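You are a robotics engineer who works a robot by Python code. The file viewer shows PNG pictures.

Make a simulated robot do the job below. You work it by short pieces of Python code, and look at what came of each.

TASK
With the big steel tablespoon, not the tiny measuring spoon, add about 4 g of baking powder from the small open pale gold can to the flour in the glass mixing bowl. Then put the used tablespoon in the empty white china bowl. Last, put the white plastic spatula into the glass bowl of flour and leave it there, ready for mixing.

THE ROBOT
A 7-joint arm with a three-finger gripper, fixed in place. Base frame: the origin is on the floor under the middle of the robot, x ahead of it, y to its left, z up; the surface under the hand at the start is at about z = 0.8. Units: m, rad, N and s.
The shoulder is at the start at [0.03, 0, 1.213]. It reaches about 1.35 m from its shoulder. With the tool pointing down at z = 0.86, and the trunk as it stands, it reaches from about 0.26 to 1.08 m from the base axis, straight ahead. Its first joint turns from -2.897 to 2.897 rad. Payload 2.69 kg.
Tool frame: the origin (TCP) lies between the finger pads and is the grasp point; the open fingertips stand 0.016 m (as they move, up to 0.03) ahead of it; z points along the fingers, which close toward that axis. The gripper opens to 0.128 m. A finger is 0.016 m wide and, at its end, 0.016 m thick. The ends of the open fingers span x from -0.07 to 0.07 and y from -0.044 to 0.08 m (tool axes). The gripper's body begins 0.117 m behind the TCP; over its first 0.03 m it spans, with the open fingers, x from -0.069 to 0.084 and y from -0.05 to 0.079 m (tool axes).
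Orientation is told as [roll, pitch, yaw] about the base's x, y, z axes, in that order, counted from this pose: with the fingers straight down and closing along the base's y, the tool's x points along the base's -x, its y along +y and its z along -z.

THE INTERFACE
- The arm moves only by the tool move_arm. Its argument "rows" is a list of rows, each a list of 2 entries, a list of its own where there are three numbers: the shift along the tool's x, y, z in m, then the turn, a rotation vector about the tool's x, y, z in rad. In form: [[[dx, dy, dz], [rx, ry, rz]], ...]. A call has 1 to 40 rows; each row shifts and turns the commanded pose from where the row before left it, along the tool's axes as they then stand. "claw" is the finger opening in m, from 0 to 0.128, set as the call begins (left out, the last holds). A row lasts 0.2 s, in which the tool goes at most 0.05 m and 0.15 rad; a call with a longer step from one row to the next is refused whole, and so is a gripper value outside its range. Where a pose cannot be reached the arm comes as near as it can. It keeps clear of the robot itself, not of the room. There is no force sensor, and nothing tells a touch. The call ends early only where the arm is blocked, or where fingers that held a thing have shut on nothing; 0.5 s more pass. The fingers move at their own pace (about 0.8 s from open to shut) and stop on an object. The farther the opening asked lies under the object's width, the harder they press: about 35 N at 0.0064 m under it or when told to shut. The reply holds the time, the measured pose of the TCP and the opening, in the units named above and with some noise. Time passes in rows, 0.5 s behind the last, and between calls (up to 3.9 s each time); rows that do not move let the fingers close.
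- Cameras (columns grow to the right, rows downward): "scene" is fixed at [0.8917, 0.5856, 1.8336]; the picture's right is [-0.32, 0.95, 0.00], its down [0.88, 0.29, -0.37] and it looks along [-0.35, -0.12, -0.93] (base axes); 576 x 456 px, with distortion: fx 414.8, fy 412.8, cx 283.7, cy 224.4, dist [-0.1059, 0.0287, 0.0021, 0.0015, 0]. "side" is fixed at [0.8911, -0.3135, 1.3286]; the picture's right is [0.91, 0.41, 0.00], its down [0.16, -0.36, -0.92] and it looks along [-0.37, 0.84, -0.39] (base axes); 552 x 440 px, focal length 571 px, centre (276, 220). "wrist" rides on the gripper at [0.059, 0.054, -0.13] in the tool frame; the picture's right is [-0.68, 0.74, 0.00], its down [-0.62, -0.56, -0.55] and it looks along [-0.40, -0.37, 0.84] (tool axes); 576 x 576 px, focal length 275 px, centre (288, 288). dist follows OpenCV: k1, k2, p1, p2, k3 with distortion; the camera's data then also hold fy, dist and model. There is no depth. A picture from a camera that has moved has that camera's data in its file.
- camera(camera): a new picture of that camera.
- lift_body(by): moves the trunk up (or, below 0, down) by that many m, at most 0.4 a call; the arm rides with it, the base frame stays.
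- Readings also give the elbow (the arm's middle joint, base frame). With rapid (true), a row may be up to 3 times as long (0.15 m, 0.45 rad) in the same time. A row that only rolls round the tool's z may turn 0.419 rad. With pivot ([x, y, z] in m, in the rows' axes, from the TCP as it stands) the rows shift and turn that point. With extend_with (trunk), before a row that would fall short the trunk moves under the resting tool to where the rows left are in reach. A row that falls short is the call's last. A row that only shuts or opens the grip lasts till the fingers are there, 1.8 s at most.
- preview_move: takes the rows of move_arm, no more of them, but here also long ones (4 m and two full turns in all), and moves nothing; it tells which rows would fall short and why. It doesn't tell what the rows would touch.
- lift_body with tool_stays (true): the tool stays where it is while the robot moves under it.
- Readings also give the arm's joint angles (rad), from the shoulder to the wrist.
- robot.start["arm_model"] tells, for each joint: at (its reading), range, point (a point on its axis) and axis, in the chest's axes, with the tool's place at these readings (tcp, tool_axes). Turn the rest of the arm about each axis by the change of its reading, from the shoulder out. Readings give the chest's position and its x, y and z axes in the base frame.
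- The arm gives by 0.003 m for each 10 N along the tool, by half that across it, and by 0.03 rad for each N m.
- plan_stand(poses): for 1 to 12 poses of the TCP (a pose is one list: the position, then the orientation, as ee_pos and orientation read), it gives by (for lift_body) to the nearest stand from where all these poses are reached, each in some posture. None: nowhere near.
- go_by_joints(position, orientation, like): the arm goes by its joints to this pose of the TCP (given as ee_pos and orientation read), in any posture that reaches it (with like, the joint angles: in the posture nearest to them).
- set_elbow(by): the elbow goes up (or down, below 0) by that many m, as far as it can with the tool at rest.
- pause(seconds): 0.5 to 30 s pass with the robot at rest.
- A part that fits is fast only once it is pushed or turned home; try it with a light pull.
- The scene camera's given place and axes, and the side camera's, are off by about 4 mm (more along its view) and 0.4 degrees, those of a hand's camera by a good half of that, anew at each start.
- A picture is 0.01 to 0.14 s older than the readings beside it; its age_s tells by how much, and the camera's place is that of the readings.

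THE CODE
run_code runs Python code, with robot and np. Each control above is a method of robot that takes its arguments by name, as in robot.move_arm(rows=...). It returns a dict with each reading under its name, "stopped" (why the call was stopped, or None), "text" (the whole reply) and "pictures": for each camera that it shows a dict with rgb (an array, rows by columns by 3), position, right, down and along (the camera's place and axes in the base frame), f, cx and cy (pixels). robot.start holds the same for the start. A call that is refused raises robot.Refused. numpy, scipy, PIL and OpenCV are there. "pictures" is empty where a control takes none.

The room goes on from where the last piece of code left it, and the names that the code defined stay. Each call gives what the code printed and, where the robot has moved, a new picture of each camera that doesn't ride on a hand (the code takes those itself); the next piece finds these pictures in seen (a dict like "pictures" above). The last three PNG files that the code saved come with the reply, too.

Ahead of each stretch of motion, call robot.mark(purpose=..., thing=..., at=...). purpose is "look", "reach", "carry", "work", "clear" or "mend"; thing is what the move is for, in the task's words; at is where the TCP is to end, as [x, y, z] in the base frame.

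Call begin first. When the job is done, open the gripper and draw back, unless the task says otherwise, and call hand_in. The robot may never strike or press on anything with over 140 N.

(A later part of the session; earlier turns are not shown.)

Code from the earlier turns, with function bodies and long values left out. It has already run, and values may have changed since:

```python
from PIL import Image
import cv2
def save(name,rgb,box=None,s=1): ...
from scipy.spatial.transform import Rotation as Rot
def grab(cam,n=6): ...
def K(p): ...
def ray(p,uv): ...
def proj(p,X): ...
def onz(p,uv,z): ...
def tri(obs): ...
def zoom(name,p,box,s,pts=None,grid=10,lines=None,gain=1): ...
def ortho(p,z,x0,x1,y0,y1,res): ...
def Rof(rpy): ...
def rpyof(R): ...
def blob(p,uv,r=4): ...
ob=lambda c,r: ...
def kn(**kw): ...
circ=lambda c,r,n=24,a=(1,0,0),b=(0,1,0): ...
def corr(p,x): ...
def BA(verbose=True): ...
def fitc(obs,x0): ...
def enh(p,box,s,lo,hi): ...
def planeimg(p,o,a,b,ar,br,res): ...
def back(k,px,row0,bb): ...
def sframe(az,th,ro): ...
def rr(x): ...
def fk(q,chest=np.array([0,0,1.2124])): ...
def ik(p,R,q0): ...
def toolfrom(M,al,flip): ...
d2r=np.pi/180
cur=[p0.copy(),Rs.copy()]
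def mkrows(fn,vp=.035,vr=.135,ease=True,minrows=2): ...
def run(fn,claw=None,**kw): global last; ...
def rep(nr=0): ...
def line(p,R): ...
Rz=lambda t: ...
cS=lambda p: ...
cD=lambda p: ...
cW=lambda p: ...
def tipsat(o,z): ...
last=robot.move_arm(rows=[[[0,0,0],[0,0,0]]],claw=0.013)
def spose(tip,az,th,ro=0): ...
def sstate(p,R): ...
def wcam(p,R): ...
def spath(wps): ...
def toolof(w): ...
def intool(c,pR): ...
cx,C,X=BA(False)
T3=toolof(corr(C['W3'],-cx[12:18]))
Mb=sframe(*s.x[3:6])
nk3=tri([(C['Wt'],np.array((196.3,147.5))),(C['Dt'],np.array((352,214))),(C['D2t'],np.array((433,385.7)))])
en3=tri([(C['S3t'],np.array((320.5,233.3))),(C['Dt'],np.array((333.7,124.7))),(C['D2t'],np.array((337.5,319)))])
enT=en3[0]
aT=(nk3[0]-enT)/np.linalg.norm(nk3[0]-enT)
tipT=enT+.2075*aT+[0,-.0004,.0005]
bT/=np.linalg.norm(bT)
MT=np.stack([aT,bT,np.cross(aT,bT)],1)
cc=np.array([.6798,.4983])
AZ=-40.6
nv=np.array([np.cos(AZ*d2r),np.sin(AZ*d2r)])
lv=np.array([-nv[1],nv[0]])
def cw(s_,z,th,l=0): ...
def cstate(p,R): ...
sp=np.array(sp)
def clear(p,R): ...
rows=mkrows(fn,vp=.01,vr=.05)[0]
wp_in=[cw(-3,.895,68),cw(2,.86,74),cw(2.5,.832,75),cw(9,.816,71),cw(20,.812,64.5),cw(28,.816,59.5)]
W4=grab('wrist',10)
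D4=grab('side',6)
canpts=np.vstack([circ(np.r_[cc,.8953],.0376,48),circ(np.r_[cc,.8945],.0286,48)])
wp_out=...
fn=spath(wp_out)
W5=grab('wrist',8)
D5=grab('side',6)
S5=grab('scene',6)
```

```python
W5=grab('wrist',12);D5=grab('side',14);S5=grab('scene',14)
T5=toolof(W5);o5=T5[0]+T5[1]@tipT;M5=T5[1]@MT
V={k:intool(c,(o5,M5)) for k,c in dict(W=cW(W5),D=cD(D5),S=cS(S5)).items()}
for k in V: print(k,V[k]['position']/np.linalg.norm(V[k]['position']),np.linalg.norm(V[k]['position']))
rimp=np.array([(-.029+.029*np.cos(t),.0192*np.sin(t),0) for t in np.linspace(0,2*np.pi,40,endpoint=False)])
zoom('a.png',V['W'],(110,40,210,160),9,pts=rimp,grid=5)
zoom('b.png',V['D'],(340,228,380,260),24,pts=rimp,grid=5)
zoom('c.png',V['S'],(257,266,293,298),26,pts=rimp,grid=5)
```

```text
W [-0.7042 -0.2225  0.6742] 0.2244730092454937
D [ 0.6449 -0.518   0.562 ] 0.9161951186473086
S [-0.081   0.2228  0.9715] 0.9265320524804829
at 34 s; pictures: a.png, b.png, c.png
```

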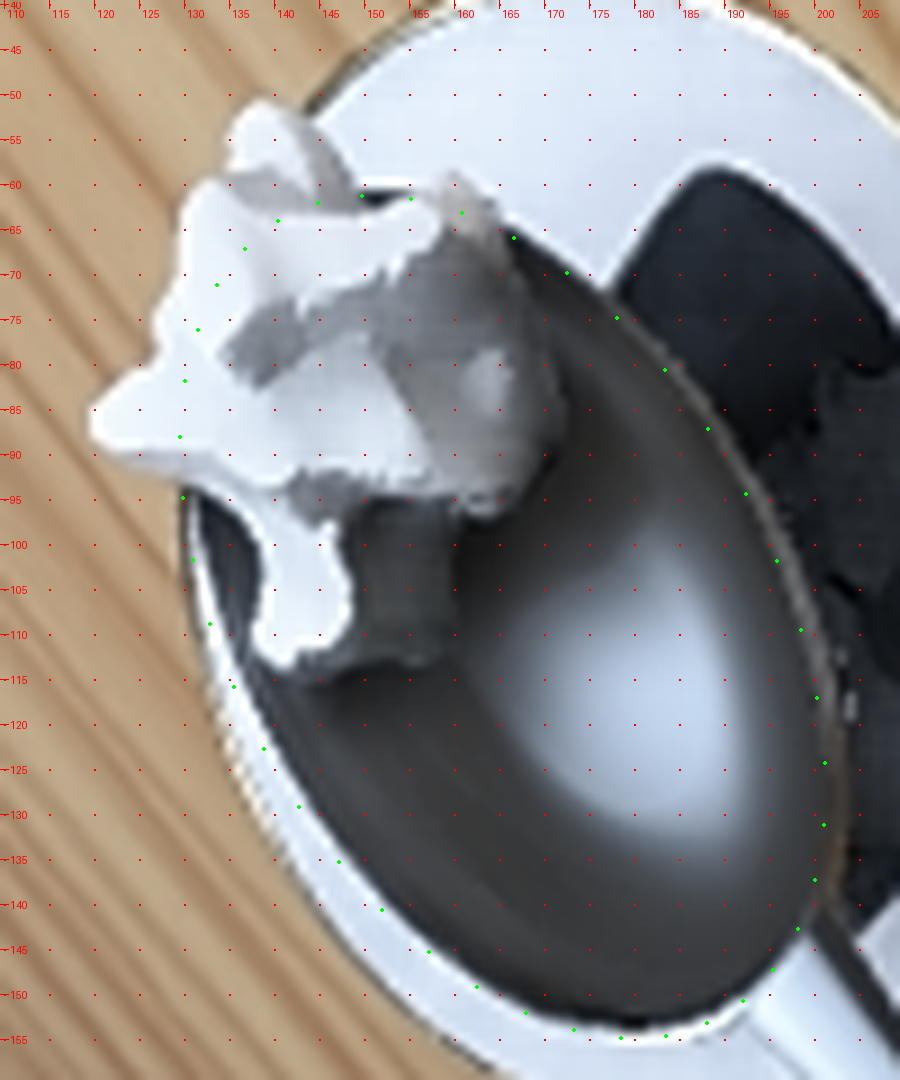

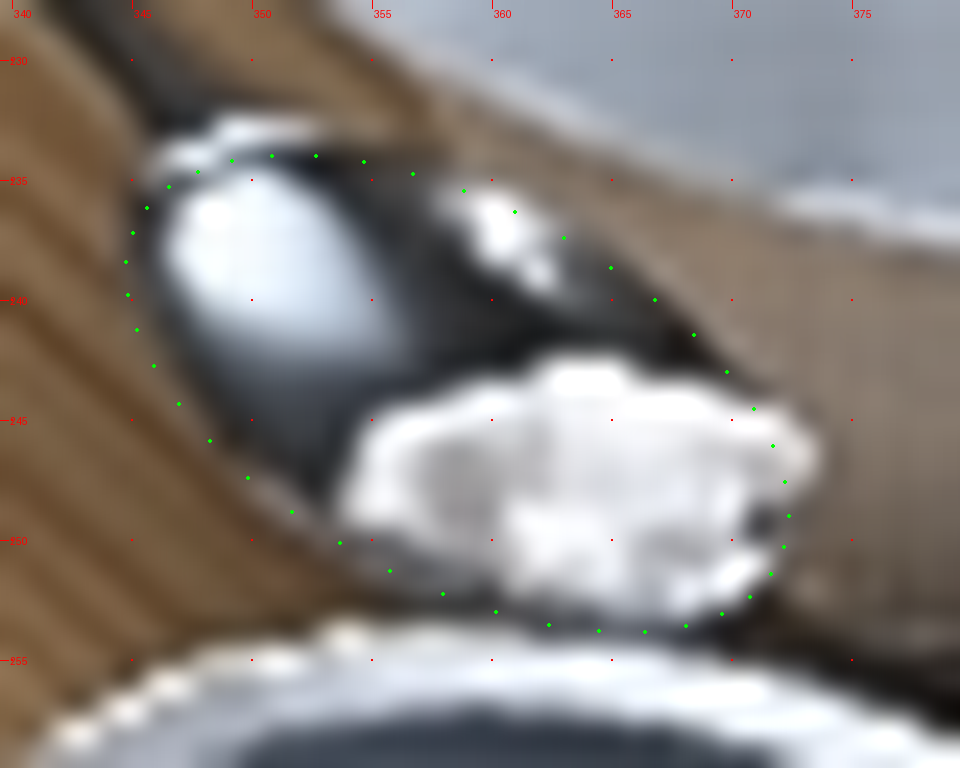

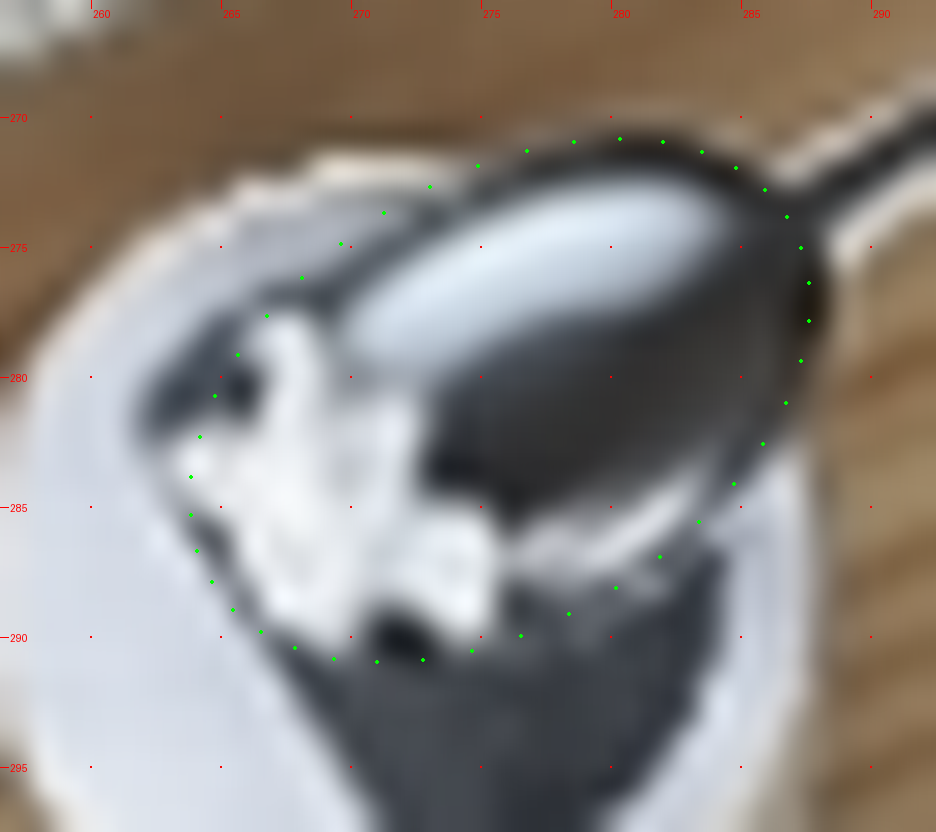

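```python
def hull(V,polys,depth=.008,name='a.png'):
    g=np.mgrid[-.06:.008:.0007,-.024:.024:.0007,-.012:.02:.0007];sh=g.shape[1:];G=g.reshape(3,-1).T
    r2=((G[:,0]+.029)/.029)**2+(G[:,1]/.0192)**2
    m=np.ones(len(G),bool)
    for k,pl in polys.items():
        im=np.zeros((4608,4608),'uint8');cv2.fillPoly(im,[np.round(np.array(pl)*8).astype('int32')],1)
        uv=np.round(proj(V[k],G)*8).astype(int).clip(0,4607);m&=im[uv[:,1],uv[:,0]]>0
    for nm,fl in dict(par7=-.007*np.clip(1-r2,0,1),par10=-.010*np.clip(1-r2,0,1),ell9=-.009*np.sqrt(np.clip(1-r2,0,1))).items():
        mm=m&(G[:,2]>fl);print(nm,'ml',mm.sum()*.07**3,'footprint cm2',mm.reshape(sh).any(2).sum()*.07**2,'z',G[mm,2].min(),G[mm,2].max())
    print('free',m.sum()*.07**3,G[m,2].min())
    M3=m.reshape(sh);top=np.where(M3,g[2],-1).max(2);bot=np.where(M3,g[2],1).min(2)
    for i in range(0,sh[0],4):
        if M3[i].any(): print('%4.0f'%(g[0][i,0,0]*1000),' '.join('%3.0f/%-3.0f'%(top[i,j]*1000,bot[i,j]*1000) if M3[i,j].any() else '   .   ' for j in range(6,sh[1]-5,4)))
pol5=dict(W=[(138,50.5),(143,53),(149,61),(155,61.5),(160,59),(165,64),(168,73),(172,84),(170,91),(165,97),(160,97),(160,111),(155,113),(142,115),(137.5,110),(138.5,100),(133,94),(120,88),(119.5,85),(127,79),(130,62),(135,58.5)],
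D=[(353.6,249),(355,245),(361,243.3),(362.5,242.3),(365,242.3),(369,243.5),(372.5,244.8),(373.7,246.5),(372,248.3),(371.5,251),(368.5,253.3),(365,253),(361,252.3),(358,250.5)],
S=[(267.5,277.5),(269,278.5),(269.5,280.3),(272.7,280.5),(272.7,284.5),(275.5,285.3),(275.5,289.5),(274,290),(272,288.5),(270.5,289),(269.5,290.7),(267,289.5),(265.3,285.7),(263.3,284),(263.3,282.3),(266.3,281.5),(266.3,278.3)])
hull(V,pol5)
for w_,d_,s_ in[((121,86),(373,246.3),(269,290)),((140.5,112),(364.5,242.8),(274.7,289.3)),((138,52),(367.5,252.5),(263.5,283)),((160,60),(354.3,248.5),(267.5,278))]:
    print(tri([(V['W'],np.array(w_)),(V['D'],np.array(d_)),(V['S'],np.array(s_))]))
```

```text
par7 ml 5.057878000000001 footprint cm2 4.640300000000001 z -0.0057 0.014599999999999998
par10 ml 5.387844000000001 footprint cm2 4.640300000000001 z -0.0078000000000000005 0.014599999999999998
ell9 ml 5.528474000000002 footprint cm2 4.6599 z -0.0078000000000000005 0.014599999999999998
free 5.735303000000002 -0.012
 -24    .       .       .       .       .       .      3/2      .       .       .      1/1      .       .       .       .   
 -21    .       .       .       .       .      5/-5    6/-4    7/-3    8/5     3/-7    5/-4    4/-0     .       .       .   
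 -18    .       .      8/-0    8/-1    8/-4    8/-5    9/-7   10/-6    9/-8    8/-10   5/-9    3/-6   -1/-1     .       .   
 -15    .       .      8/1    10/-1   10/-2   11/-4   12/-6   12/-8   11/-9   10/-11   3/-11   1/-11  -1/-6     .       .   
 -12    .       .       .      7/1    13/-1   15/-4   14/-5   13/-6   12/-7   10/-8    2/-8     .       .       .       .   
 -10    .       .       .       .      9/-1   13/-3   12/-4   11/-5   10/-6   11/-6   10/-6     .       .       .       .   
  -7    .       .       .       .      9/-0   10/-1   10/-2    9/-3    8/-4    8/-5    9/-4     .       .       .       .   
  -4    .       .       .      4/3     7/1     8/1     8/-1    6/-1    5/-2    5/-2    6/-0     .       .       .       .   
(array([-0.0056,  0.0105,  0.0075]), [array([-1.1,  2.2]), array([-0.5,  0.2]), array([-0.4,  0. ])])
(array([-0.0204,  0.0116,  0.0029]), [array([0.6, 0.4]), array([3.1, 0.9]), array([ 0.2, -2.2])])
(array([-0.0005, -0.0079,  0.0043]), [array([-2.9,  3.6]), array([-3.4, -0.3]), array([-0.8,  1.5])])
(array([-0.0157, -0.0162,  0.0034]), [array([1.2, 4.1]), array([ 0.2, -0.2]), array([-0.8, -0.2])])
at 34 s; pictures: none, as the robot has not moved
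```

```python
W5=grab('wrist',24)
g=np.asarray(W5['rgb'],float)[42:122,112:182]
im=Image.new('RGB',(1400,800))
im.paste(enh(W5,(112,42,182,122),10,150,255),(0,0));im.paste(enh(W5,(112,42,182,122),10,20,160),(700,0));im.save('a.png')
enh(W5,(170,50,230,150),10,10,90).save('b.png')
```

```text
at 34 s; pictures: a.png, b.png
```

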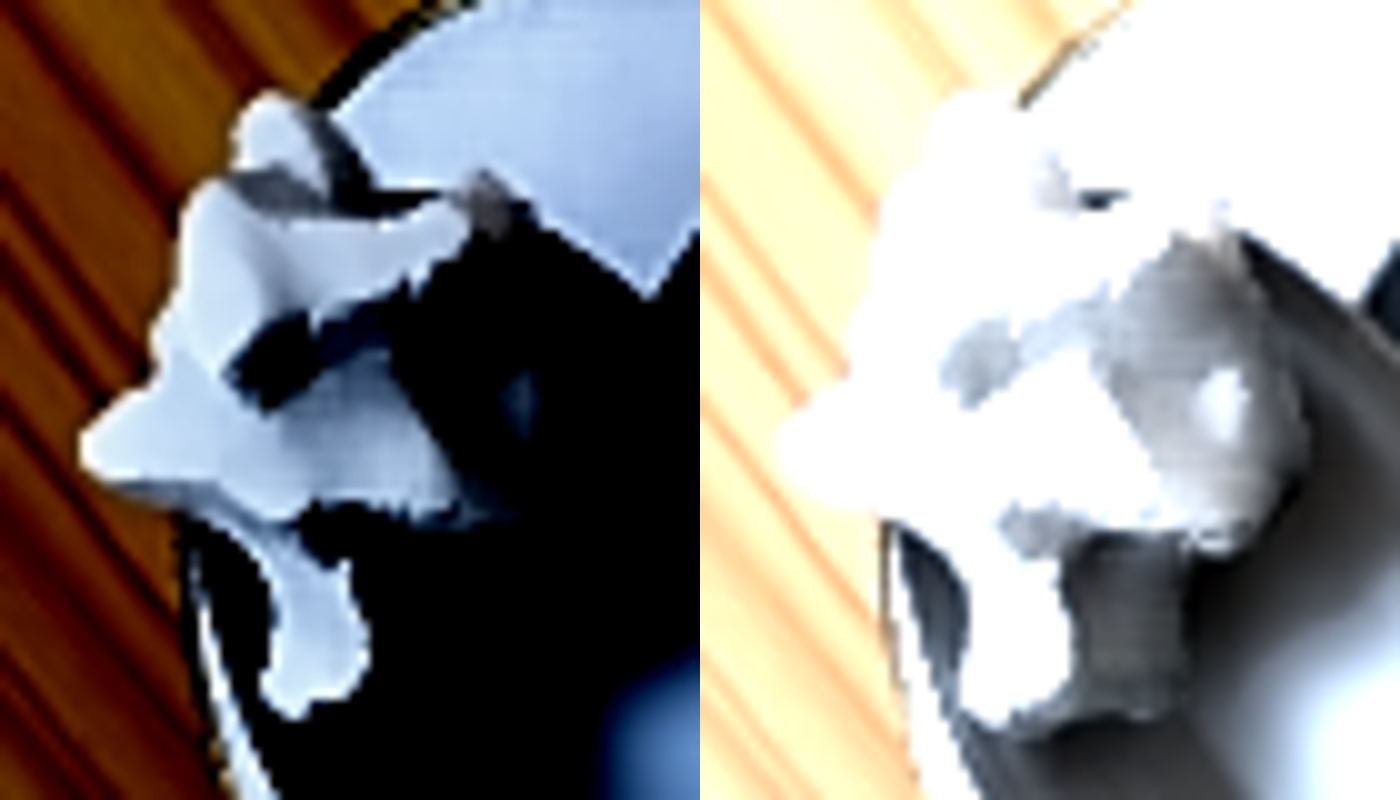

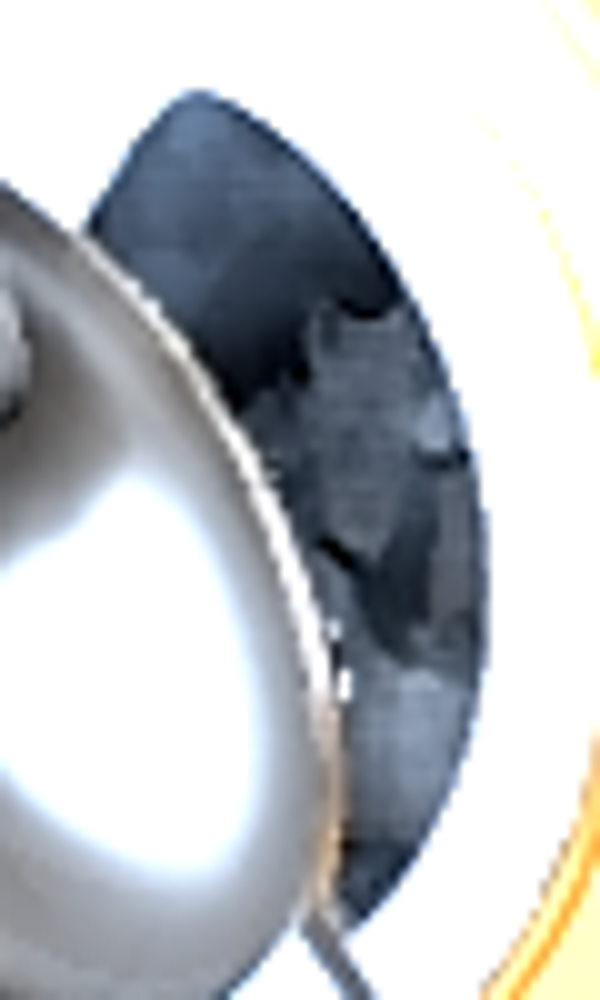

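```python
fn=spath([(.64,.435,.927,AZ,4,0),(.572,.366,.918,AZ,8,0)])
robot.mark(purpose='carry',thing='tablespoon of baking powder to the glass mixing bowl',at=fn(1)[0].tolist())
run(fn,vp=.015,vr=.045)
W6=grab('wrist',8);D6=grab('side',10);S6=grab('scene',10);r6=last
T6=toolof(W6);o6=T6[0]+T6[1]@tipT;M6=T6[1]@MT
V6={k:intool(c,(o6,M6)) for k,c in dict(W=cW(W6),D=cD(D6),S=cS(S6)).items()}
def around(c,X,h):
    u,v=np.round(proj(c,np.array(X))).astype(int);return (int(u-h),int(v-h),int(u+h),int(v+h))
zoom('a.png',V6['W'],(40,0,300,220),4.5,grid=0)
zoom('b.png',V6['D'],around(V6['D'],(-.02,0,0),25),18,pts=rimp,grid=5)
zoom('c.png',V6['S'],around(V6['S'],(-.02,0,0),22),20,pts=rimp,grid=5)
```

```text
14 rows; t 37.2 stopped None pos [0.4598 0.4619 0.9456] err [-0.001  -0.0016 -0.0014] [-0.0089  0.005   0.0033] open 0.0216 q [-0.958, 0.271, 0.642, 1.642, -0.494, 0.702, -1.049]
at 37 s; pictures: scene, side, a.png, b.png, c.png
```

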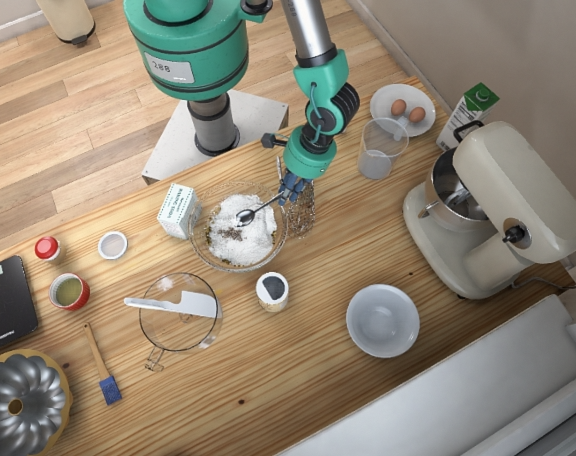

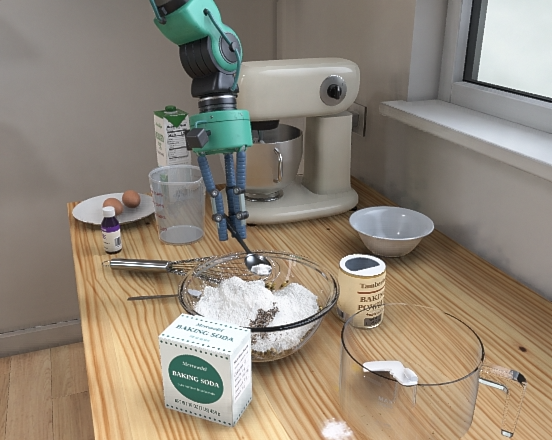

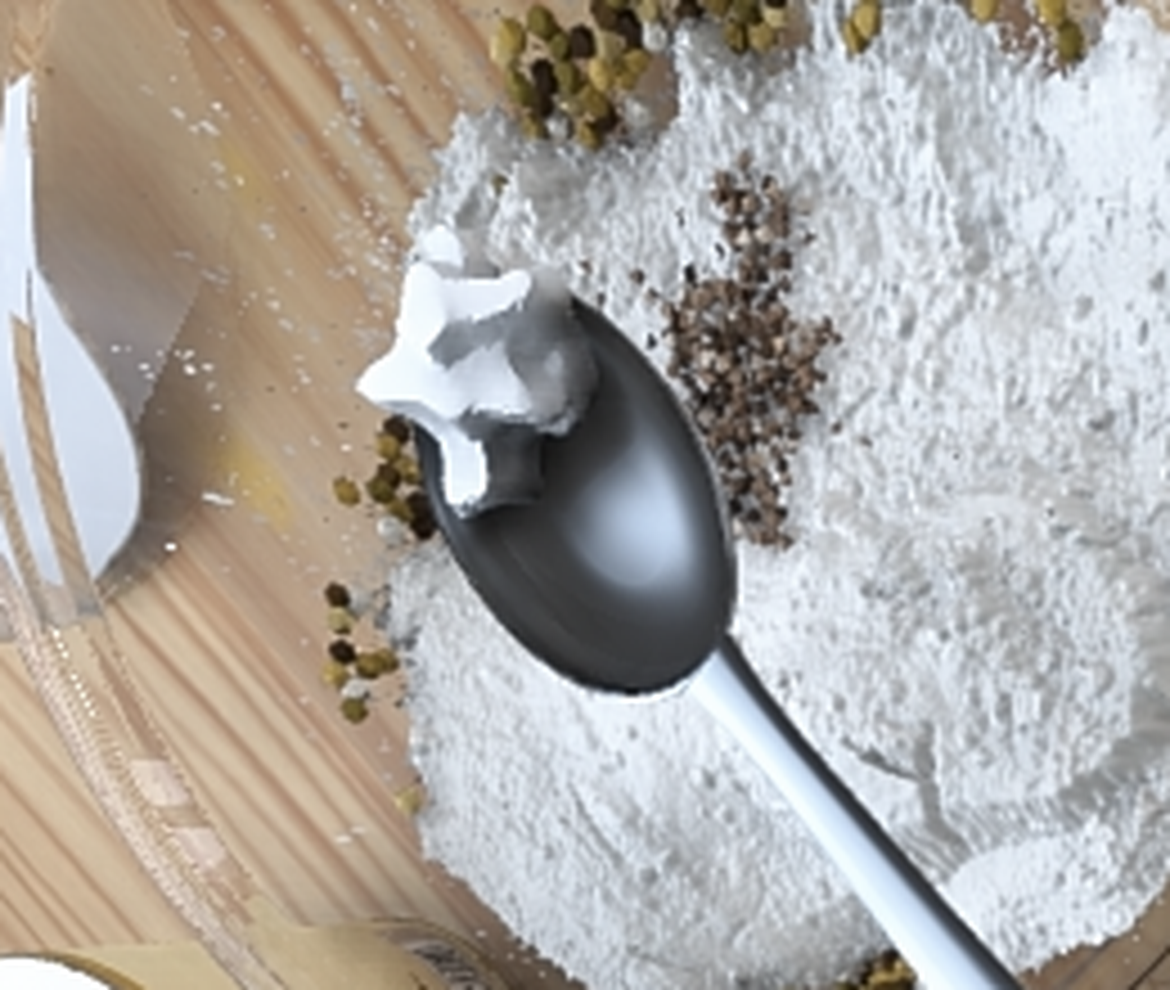

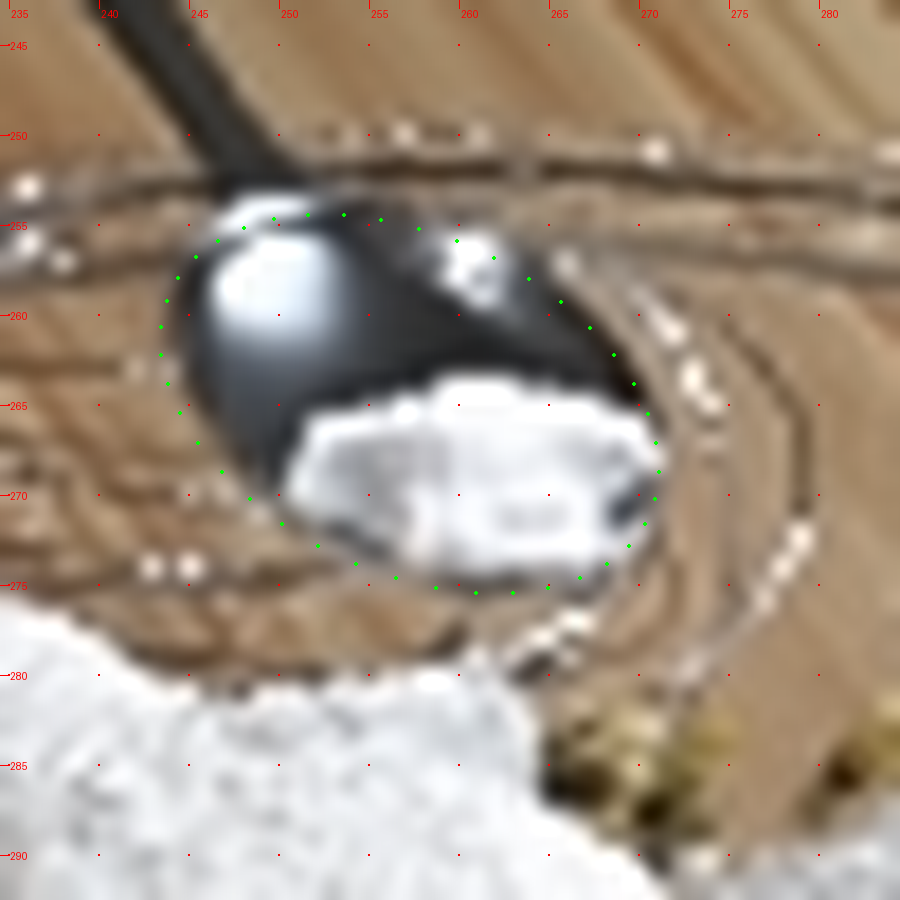

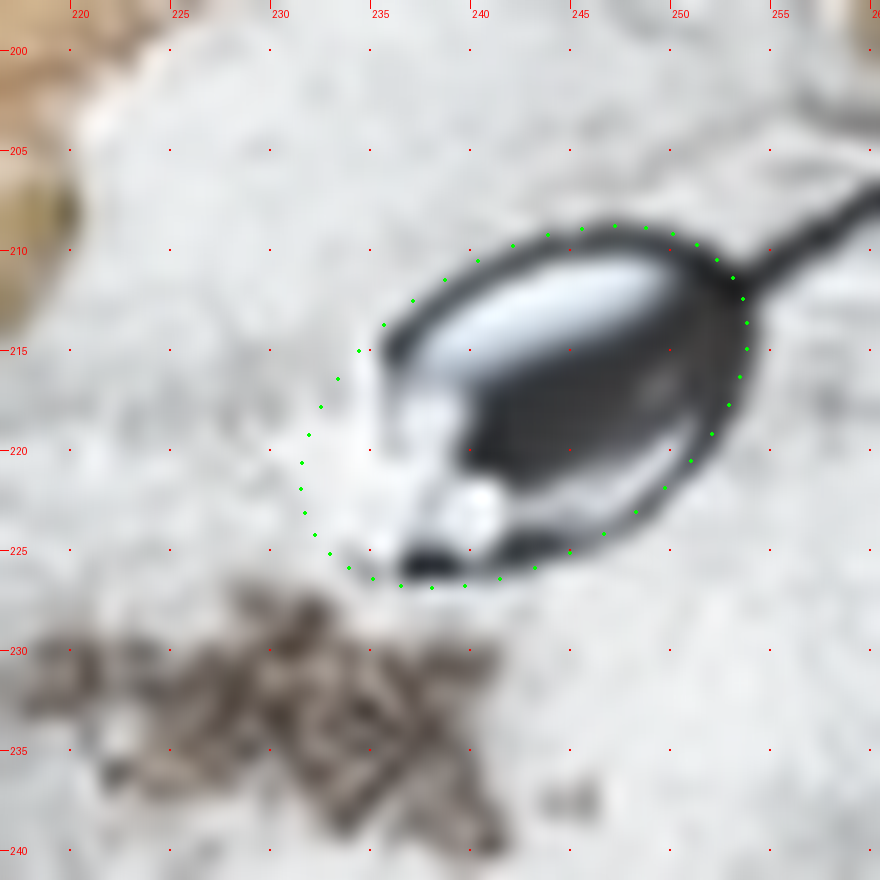

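```python
print(tri([(C['S'],np.array((231,227))),(cW(W6),np.array((225,73)))]),tri([(C['S'],np.array((241.3,240))),(C['D'],np.array((277,309)))]))
fn=spath([(.571,.364,.90,AZ,22,0),(.569,.362,.878,AZ,45,0),(.567,.363,.874,AZ,70,0),(.563,.366,.88,AZ,88,0)])
robot.mark(purpose='work',thing='tip the baking powder onto the flour in the glass mixing bowl',at=fn(1)[0].tolist())
run(fn,vp=.02,vr=.1)
W7=grab('wrist',10);D7=grab('side',10);S7=grab('scene',4);r7=last
zoom('a.png',W7,(40,0,300,220),4.5,grid=0)
zoom('b.png',D7,(220,255,320,355),10,grid=0)
```

```text
(array([0.5489, 0.3388, 0.8374]), [array([-1.1, -0.5]), array([0. , 4.9])]) (array([0.5795, 0.3827, 0.851 ]), [array([-0. ,  0.2]), array([-0.4, -0.1])])
16 rows; t 40.9 stopped None pos [0.5659 0.3653 1.0312] err [-0.0004 -0.0001  0.0005] [-0.0027 -0.0025  0.0013] open 0.0216 q [-0.276, 0.543, 0.541, 1.398, 0.817, 1.506, -2.574]
at 41 s; pictures: scene, side, a.png, b.png
```

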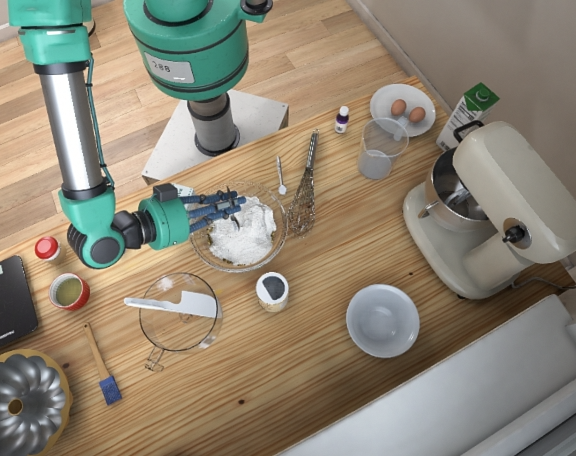

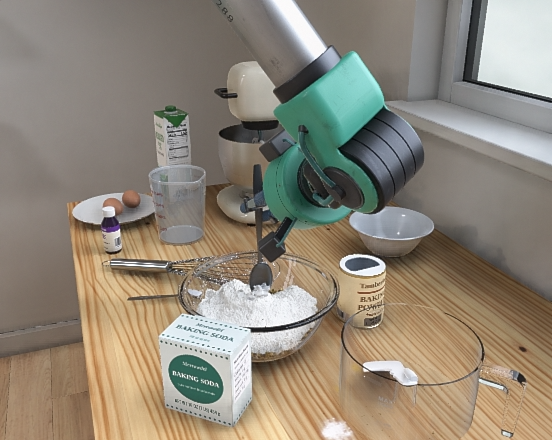

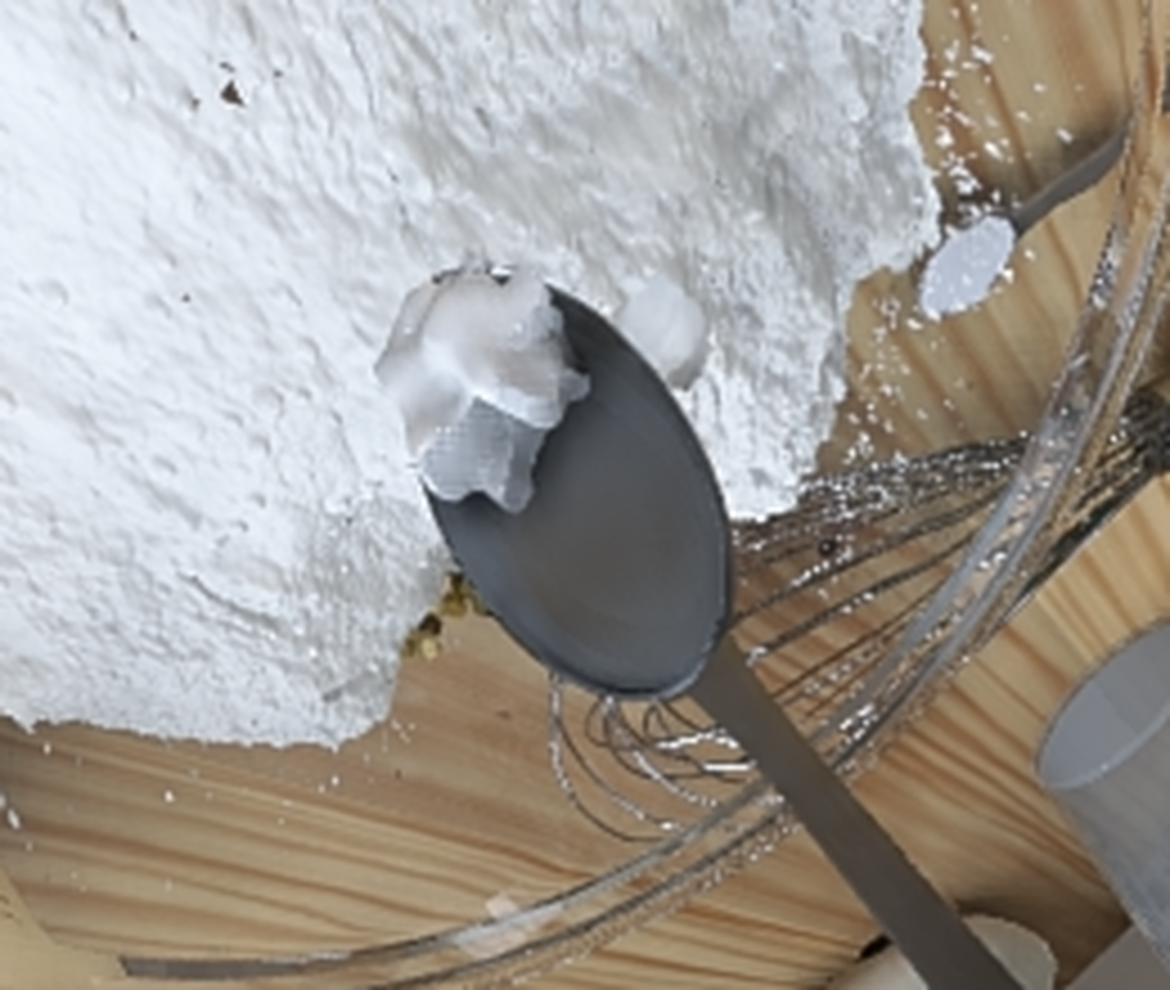

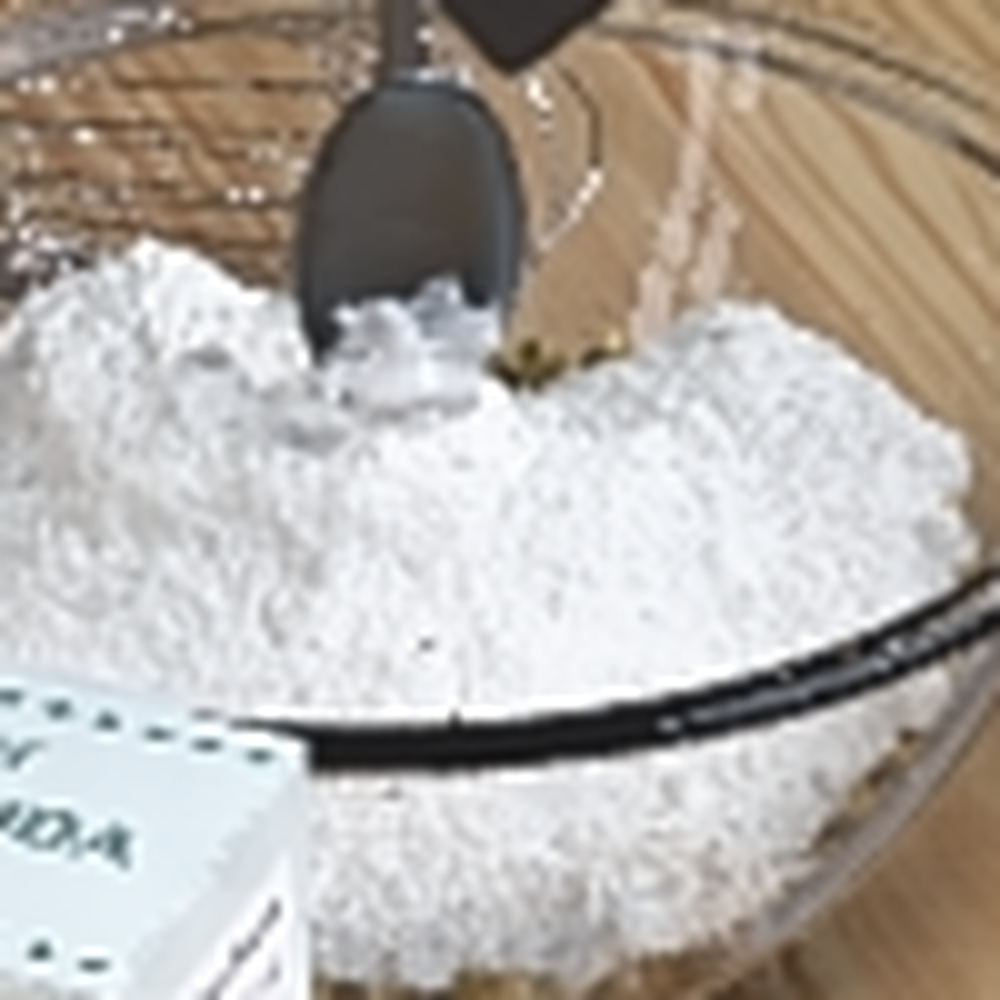

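```python
print(tri([(cW(W7),np.array((187.3,71.7))),(cD(D7),np.array((250,296.5)))]),tri([(cW(W7),np.array((187.3,71.7))),(cD(D7),np.array((240.5,291)))]))
fn=spath([(.562,.367,.892,AZ,96,0),(.56,.368,.902,AZ,108,0)])
print(robot.preview_move(rows=mkrows(fn,vp=.02,vr=.1)[0])['text'],fn(1)[0],wcam(*fn(1))['position'])
robot.mark(purpose='work',thing='tip the baking powder onto the flour in the glass mixing bowl',at=fn(1)[0].tolist())
run(fn,vp=.02,vr=.1)
W8=grab('wrist',10);D8=grab('side',10);S8=grab('scene',8);r8=last
zoom('a.png',W8,(40,0,300,220),4.5,grid=0)
zoom('b.png',D8,(220,245,320,345),10,grid=0)
zoom('c.png',S8,(195,185,285,275),10,grid=0)
```

```text
(array([0.5317, 0.3715, 0.8732]), [array([-13.3,  -1.8]), array([-4.4, -3.1])]) (array([0.5217, 0.3741, 0.8736]), [array([0.3, 0. ]), array([0.1, 0.1])])
every row is in reach [0.6023 0.334  1.0426] [0.6724 0.2046 1.0053]
5 rows; t 42.4 stopped None pos [0.5999 0.3331 1.0426] err [-0.0024 -0.0009 -0.    ] [-0.003  -0.0038  0.0034] open 0.0216 q [-0.197, 0.735, 0.506, 1.262, 0.92, 1.833, -2.613]
at 43 s; pictures: scene, side, a.png, b.png, c.png
```

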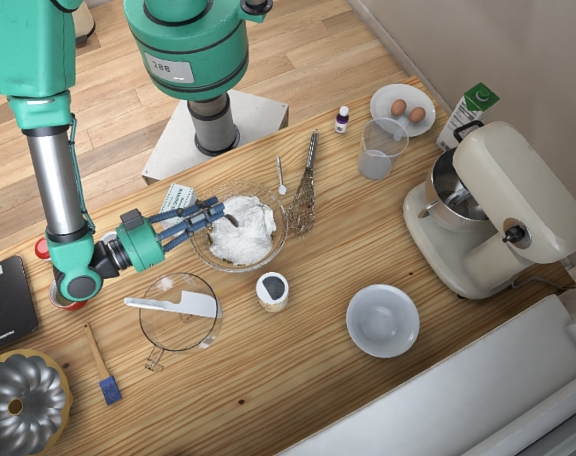

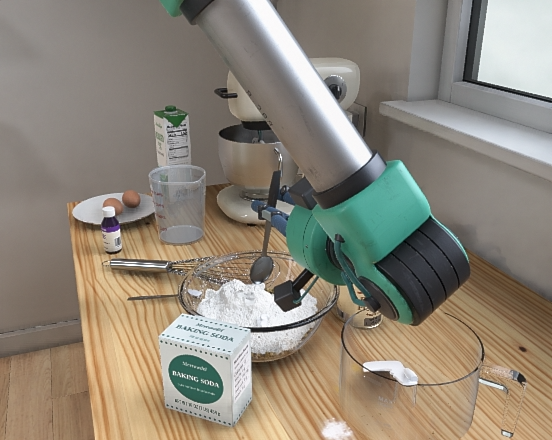

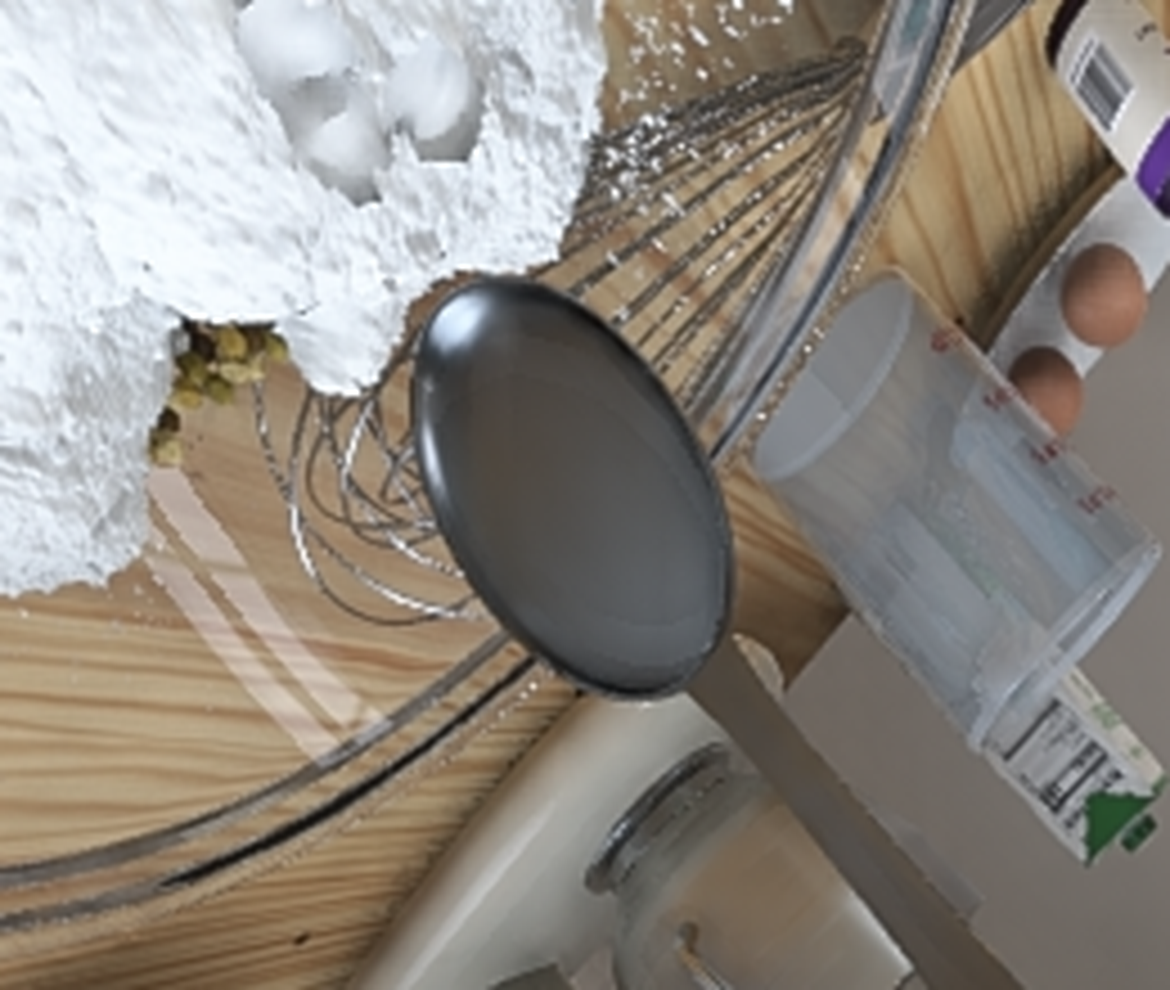

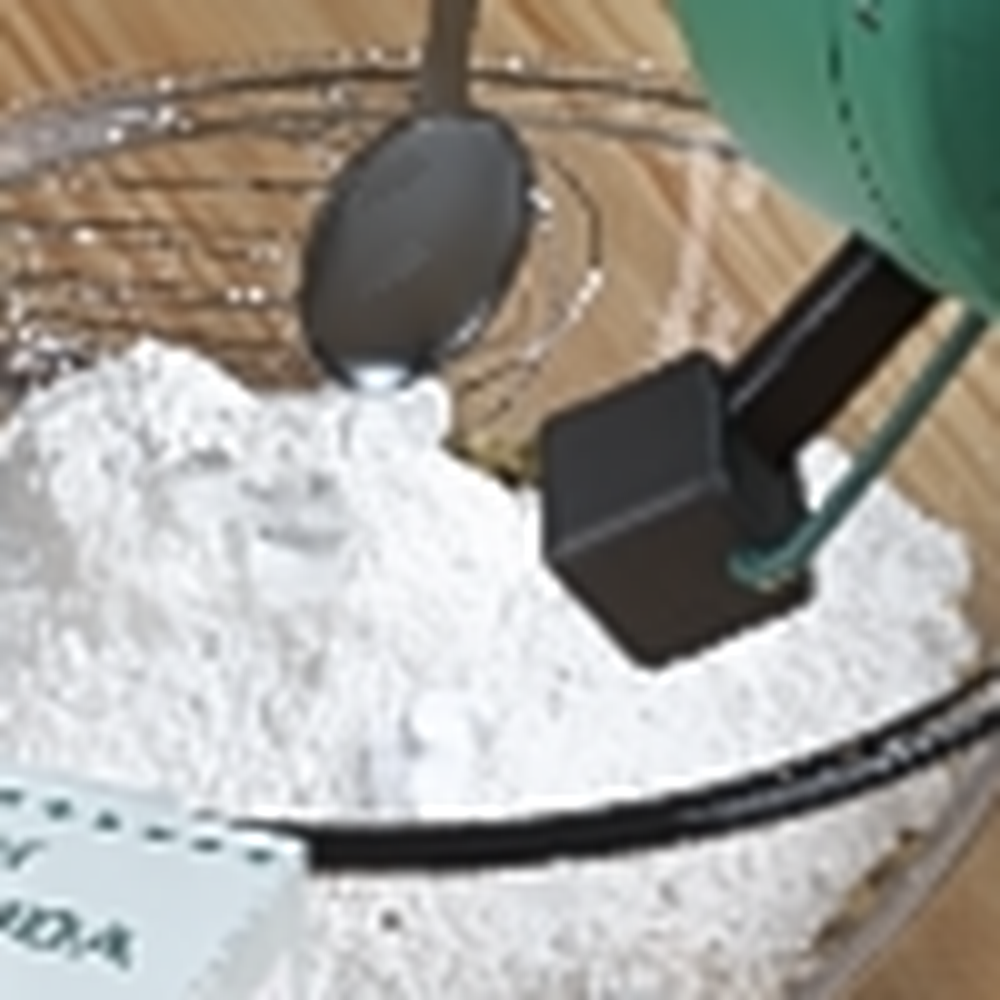

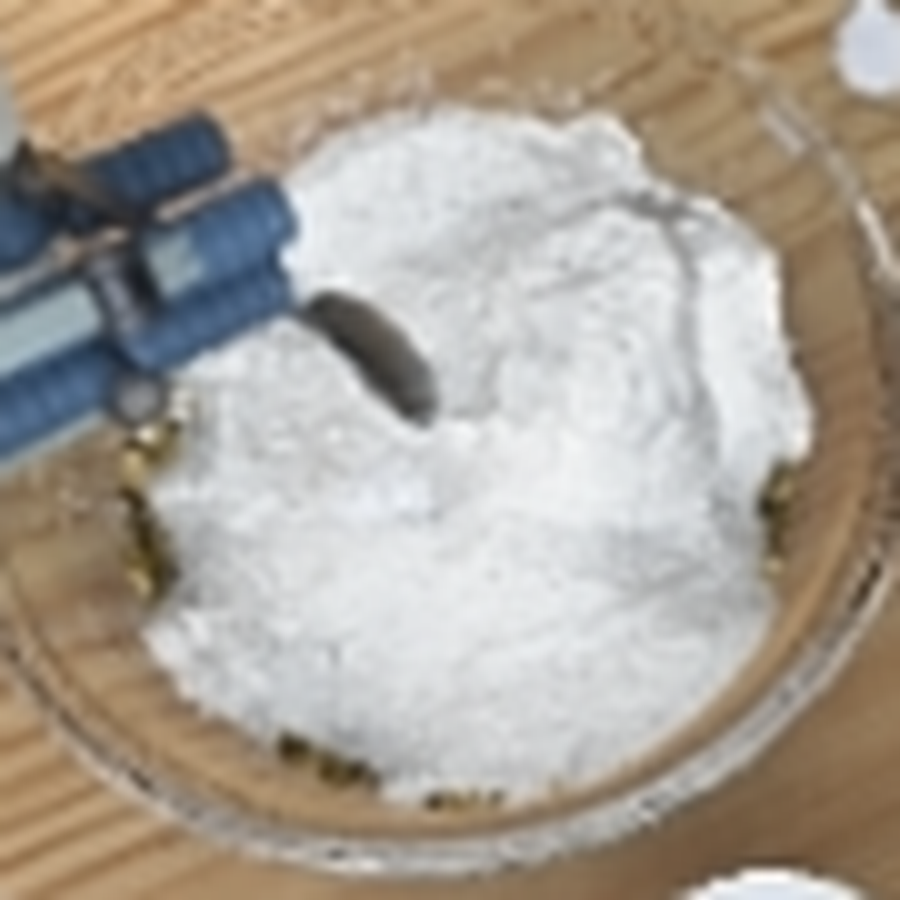

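```python
L=np.array([onz(C['D'],(240.5,292),.873),onz(C['D'],(249,294),.873),onz(C['D'],(250,300),.872),onz(C['D'],(262,319),.86)]);print(L)
for tip,az,th in[((.575,.39,.92),-41,75),((.59,.41,.925),-41,62),((.61,.44,.93),-38,52),((.63,.48,.94),-35,45),((.62,.40,.92),-41,55)]:
    p,R=spose(tip,az,th);w=wcam(p,R);print(tip,th,w['position'],np.round(proj(w,L)).tolist())
```

```text
[[0.5223 0.3724 0.873 ]
 [0.5372 0.3723 0.873 ]
 [0.5458 0.3585 0.872 ]
 [0.577  0.3351 0.86  ]]
(0.575, 0.39, 0.92) 75 [0.6205 0.2831 1.1111] [[182.0, -6.0], [159.0, -8.0], [140.0, -42.0], [48.0, -138.0]]
(0.59, 0.41, 0.925) 62 [0.601  0.333  1.1347] [[217.0, -29.0], [194.0, -33.0], [176.0, -72.0], [95.0, -169.0]]
(0.61, 0.44, 0.93) 52 [0.5957 0.3867 1.1467] [[264.0, -66.0], [241.0, -73.0], [227.0, -118.0], [159.0, -221.0]]
(0.63, 0.48, 0.94) 45 [0.5967 0.4412 1.1577] [[318.0, -127.0], [294.0, -138.0], [285.0, -190.0], [228.0, -304.0]]
(0.62, 0.4, 0.92) 55 [0.6114 0.3401 1.1353] [[270.0, 12.0], [250.0, 9.0], [237.0, -23.0], [178.0, -97.0]]
at 43 s; pictures: none, as the robot has not moved
```

```python
D8=grab('side',20);S8=grab('scene',16)
im=Image.new('RGB',(1440,800))
im.paste(enh(D7,(215,270,305,370),8,170,255),(0,0));im.paste(enh(D8,(215,270,305,370),8,170,255),(720,0));im.save('a.png')
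im=Image.new('RGB',(1440,720))
im.paste(enh(S7,(195,185,285,275),8,180,250),(0,0));im.paste(enh(S8,(195,185,285,275),8,180,250),(720,0));im.save('b.png')
enh(W8,(70,0,170,70),10,120,255).save('c.png')
for tip,az,th in[((.64,.40,.935),-10,60),((.65,.41,.935),0,60),((.65,.42,.935),10,55),((.64,.38,.935),-20,60),((.66,.45,.935),20,55)]:
    p,R=spose(tip,az,th);w=wcam(p,R);print(tip,az,th,w['position'],np.round(proj(w,L)).tolist(),ik(p,R,np.array(last['joint angles'])))
```

```text
(0.64, 0.4, 0.935) -10 60 [0.6819 0.341  1.1466] [[269.0, 97.0], [257.0, 88.0], [258.0, 65.0], [238.0, -0.0]] (array([-0.509 ,  0.4715,  0.4725,  1.3012,  0.3567,  1.4001, -2.5864]), np.float64(0.00010838602023125835))
(0.65, 0.41, 0.935) 0 60 [0.7015 0.3591 1.1466] [[272.0, 118.0], [263.0, 107.0], [267.0, 88.0], [257.0, 27.0]] (array([-0.53  ,  0.5153,  0.455 ,  1.2464,  0.2772,  1.4651, -2.6937]), np.float64(9.683568870605542e-05))
(0.65, 0.42, 0.935) 10 55 [0.6912 0.3756 1.1503] [[275.0, 141.0], [267.0, 129.0], [274.0, 112.0], [272.0, 56.0]] (array([-0.5727,  0.4681,  0.4761,  1.2871,  0.1802,  1.3931, -2.7945]), np.float64(0.00011675132168922748))
(0.64, 0.38, 0.935) -20 60 [0.671  0.3146 1.1466] [[267.0, 95.0], [253.0, 88.0], [251.0, 66.0], [222.0, 5.0]] (array([-0.4715,  0.4346,  0.4853,  1.35  ,  0.4254,  1.3369, -2.496 ]), np.float64(0.00011569387391725421))
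(0.66, 0.45, 0.935) 20 55 [0.7083 0.4134 1.1503] [[288.0, 153.0], [284.0, 141.0], [292.0, 126.0], [300.0, 77.0]] (array([-0.6082,  0.5255,  0.4502,  1.22  ,  0.1129,  1.4446, -2.9006]), np.float64(0.00010087890934544804))
at 43 s; pictures: a.png, b.png, c.png
```

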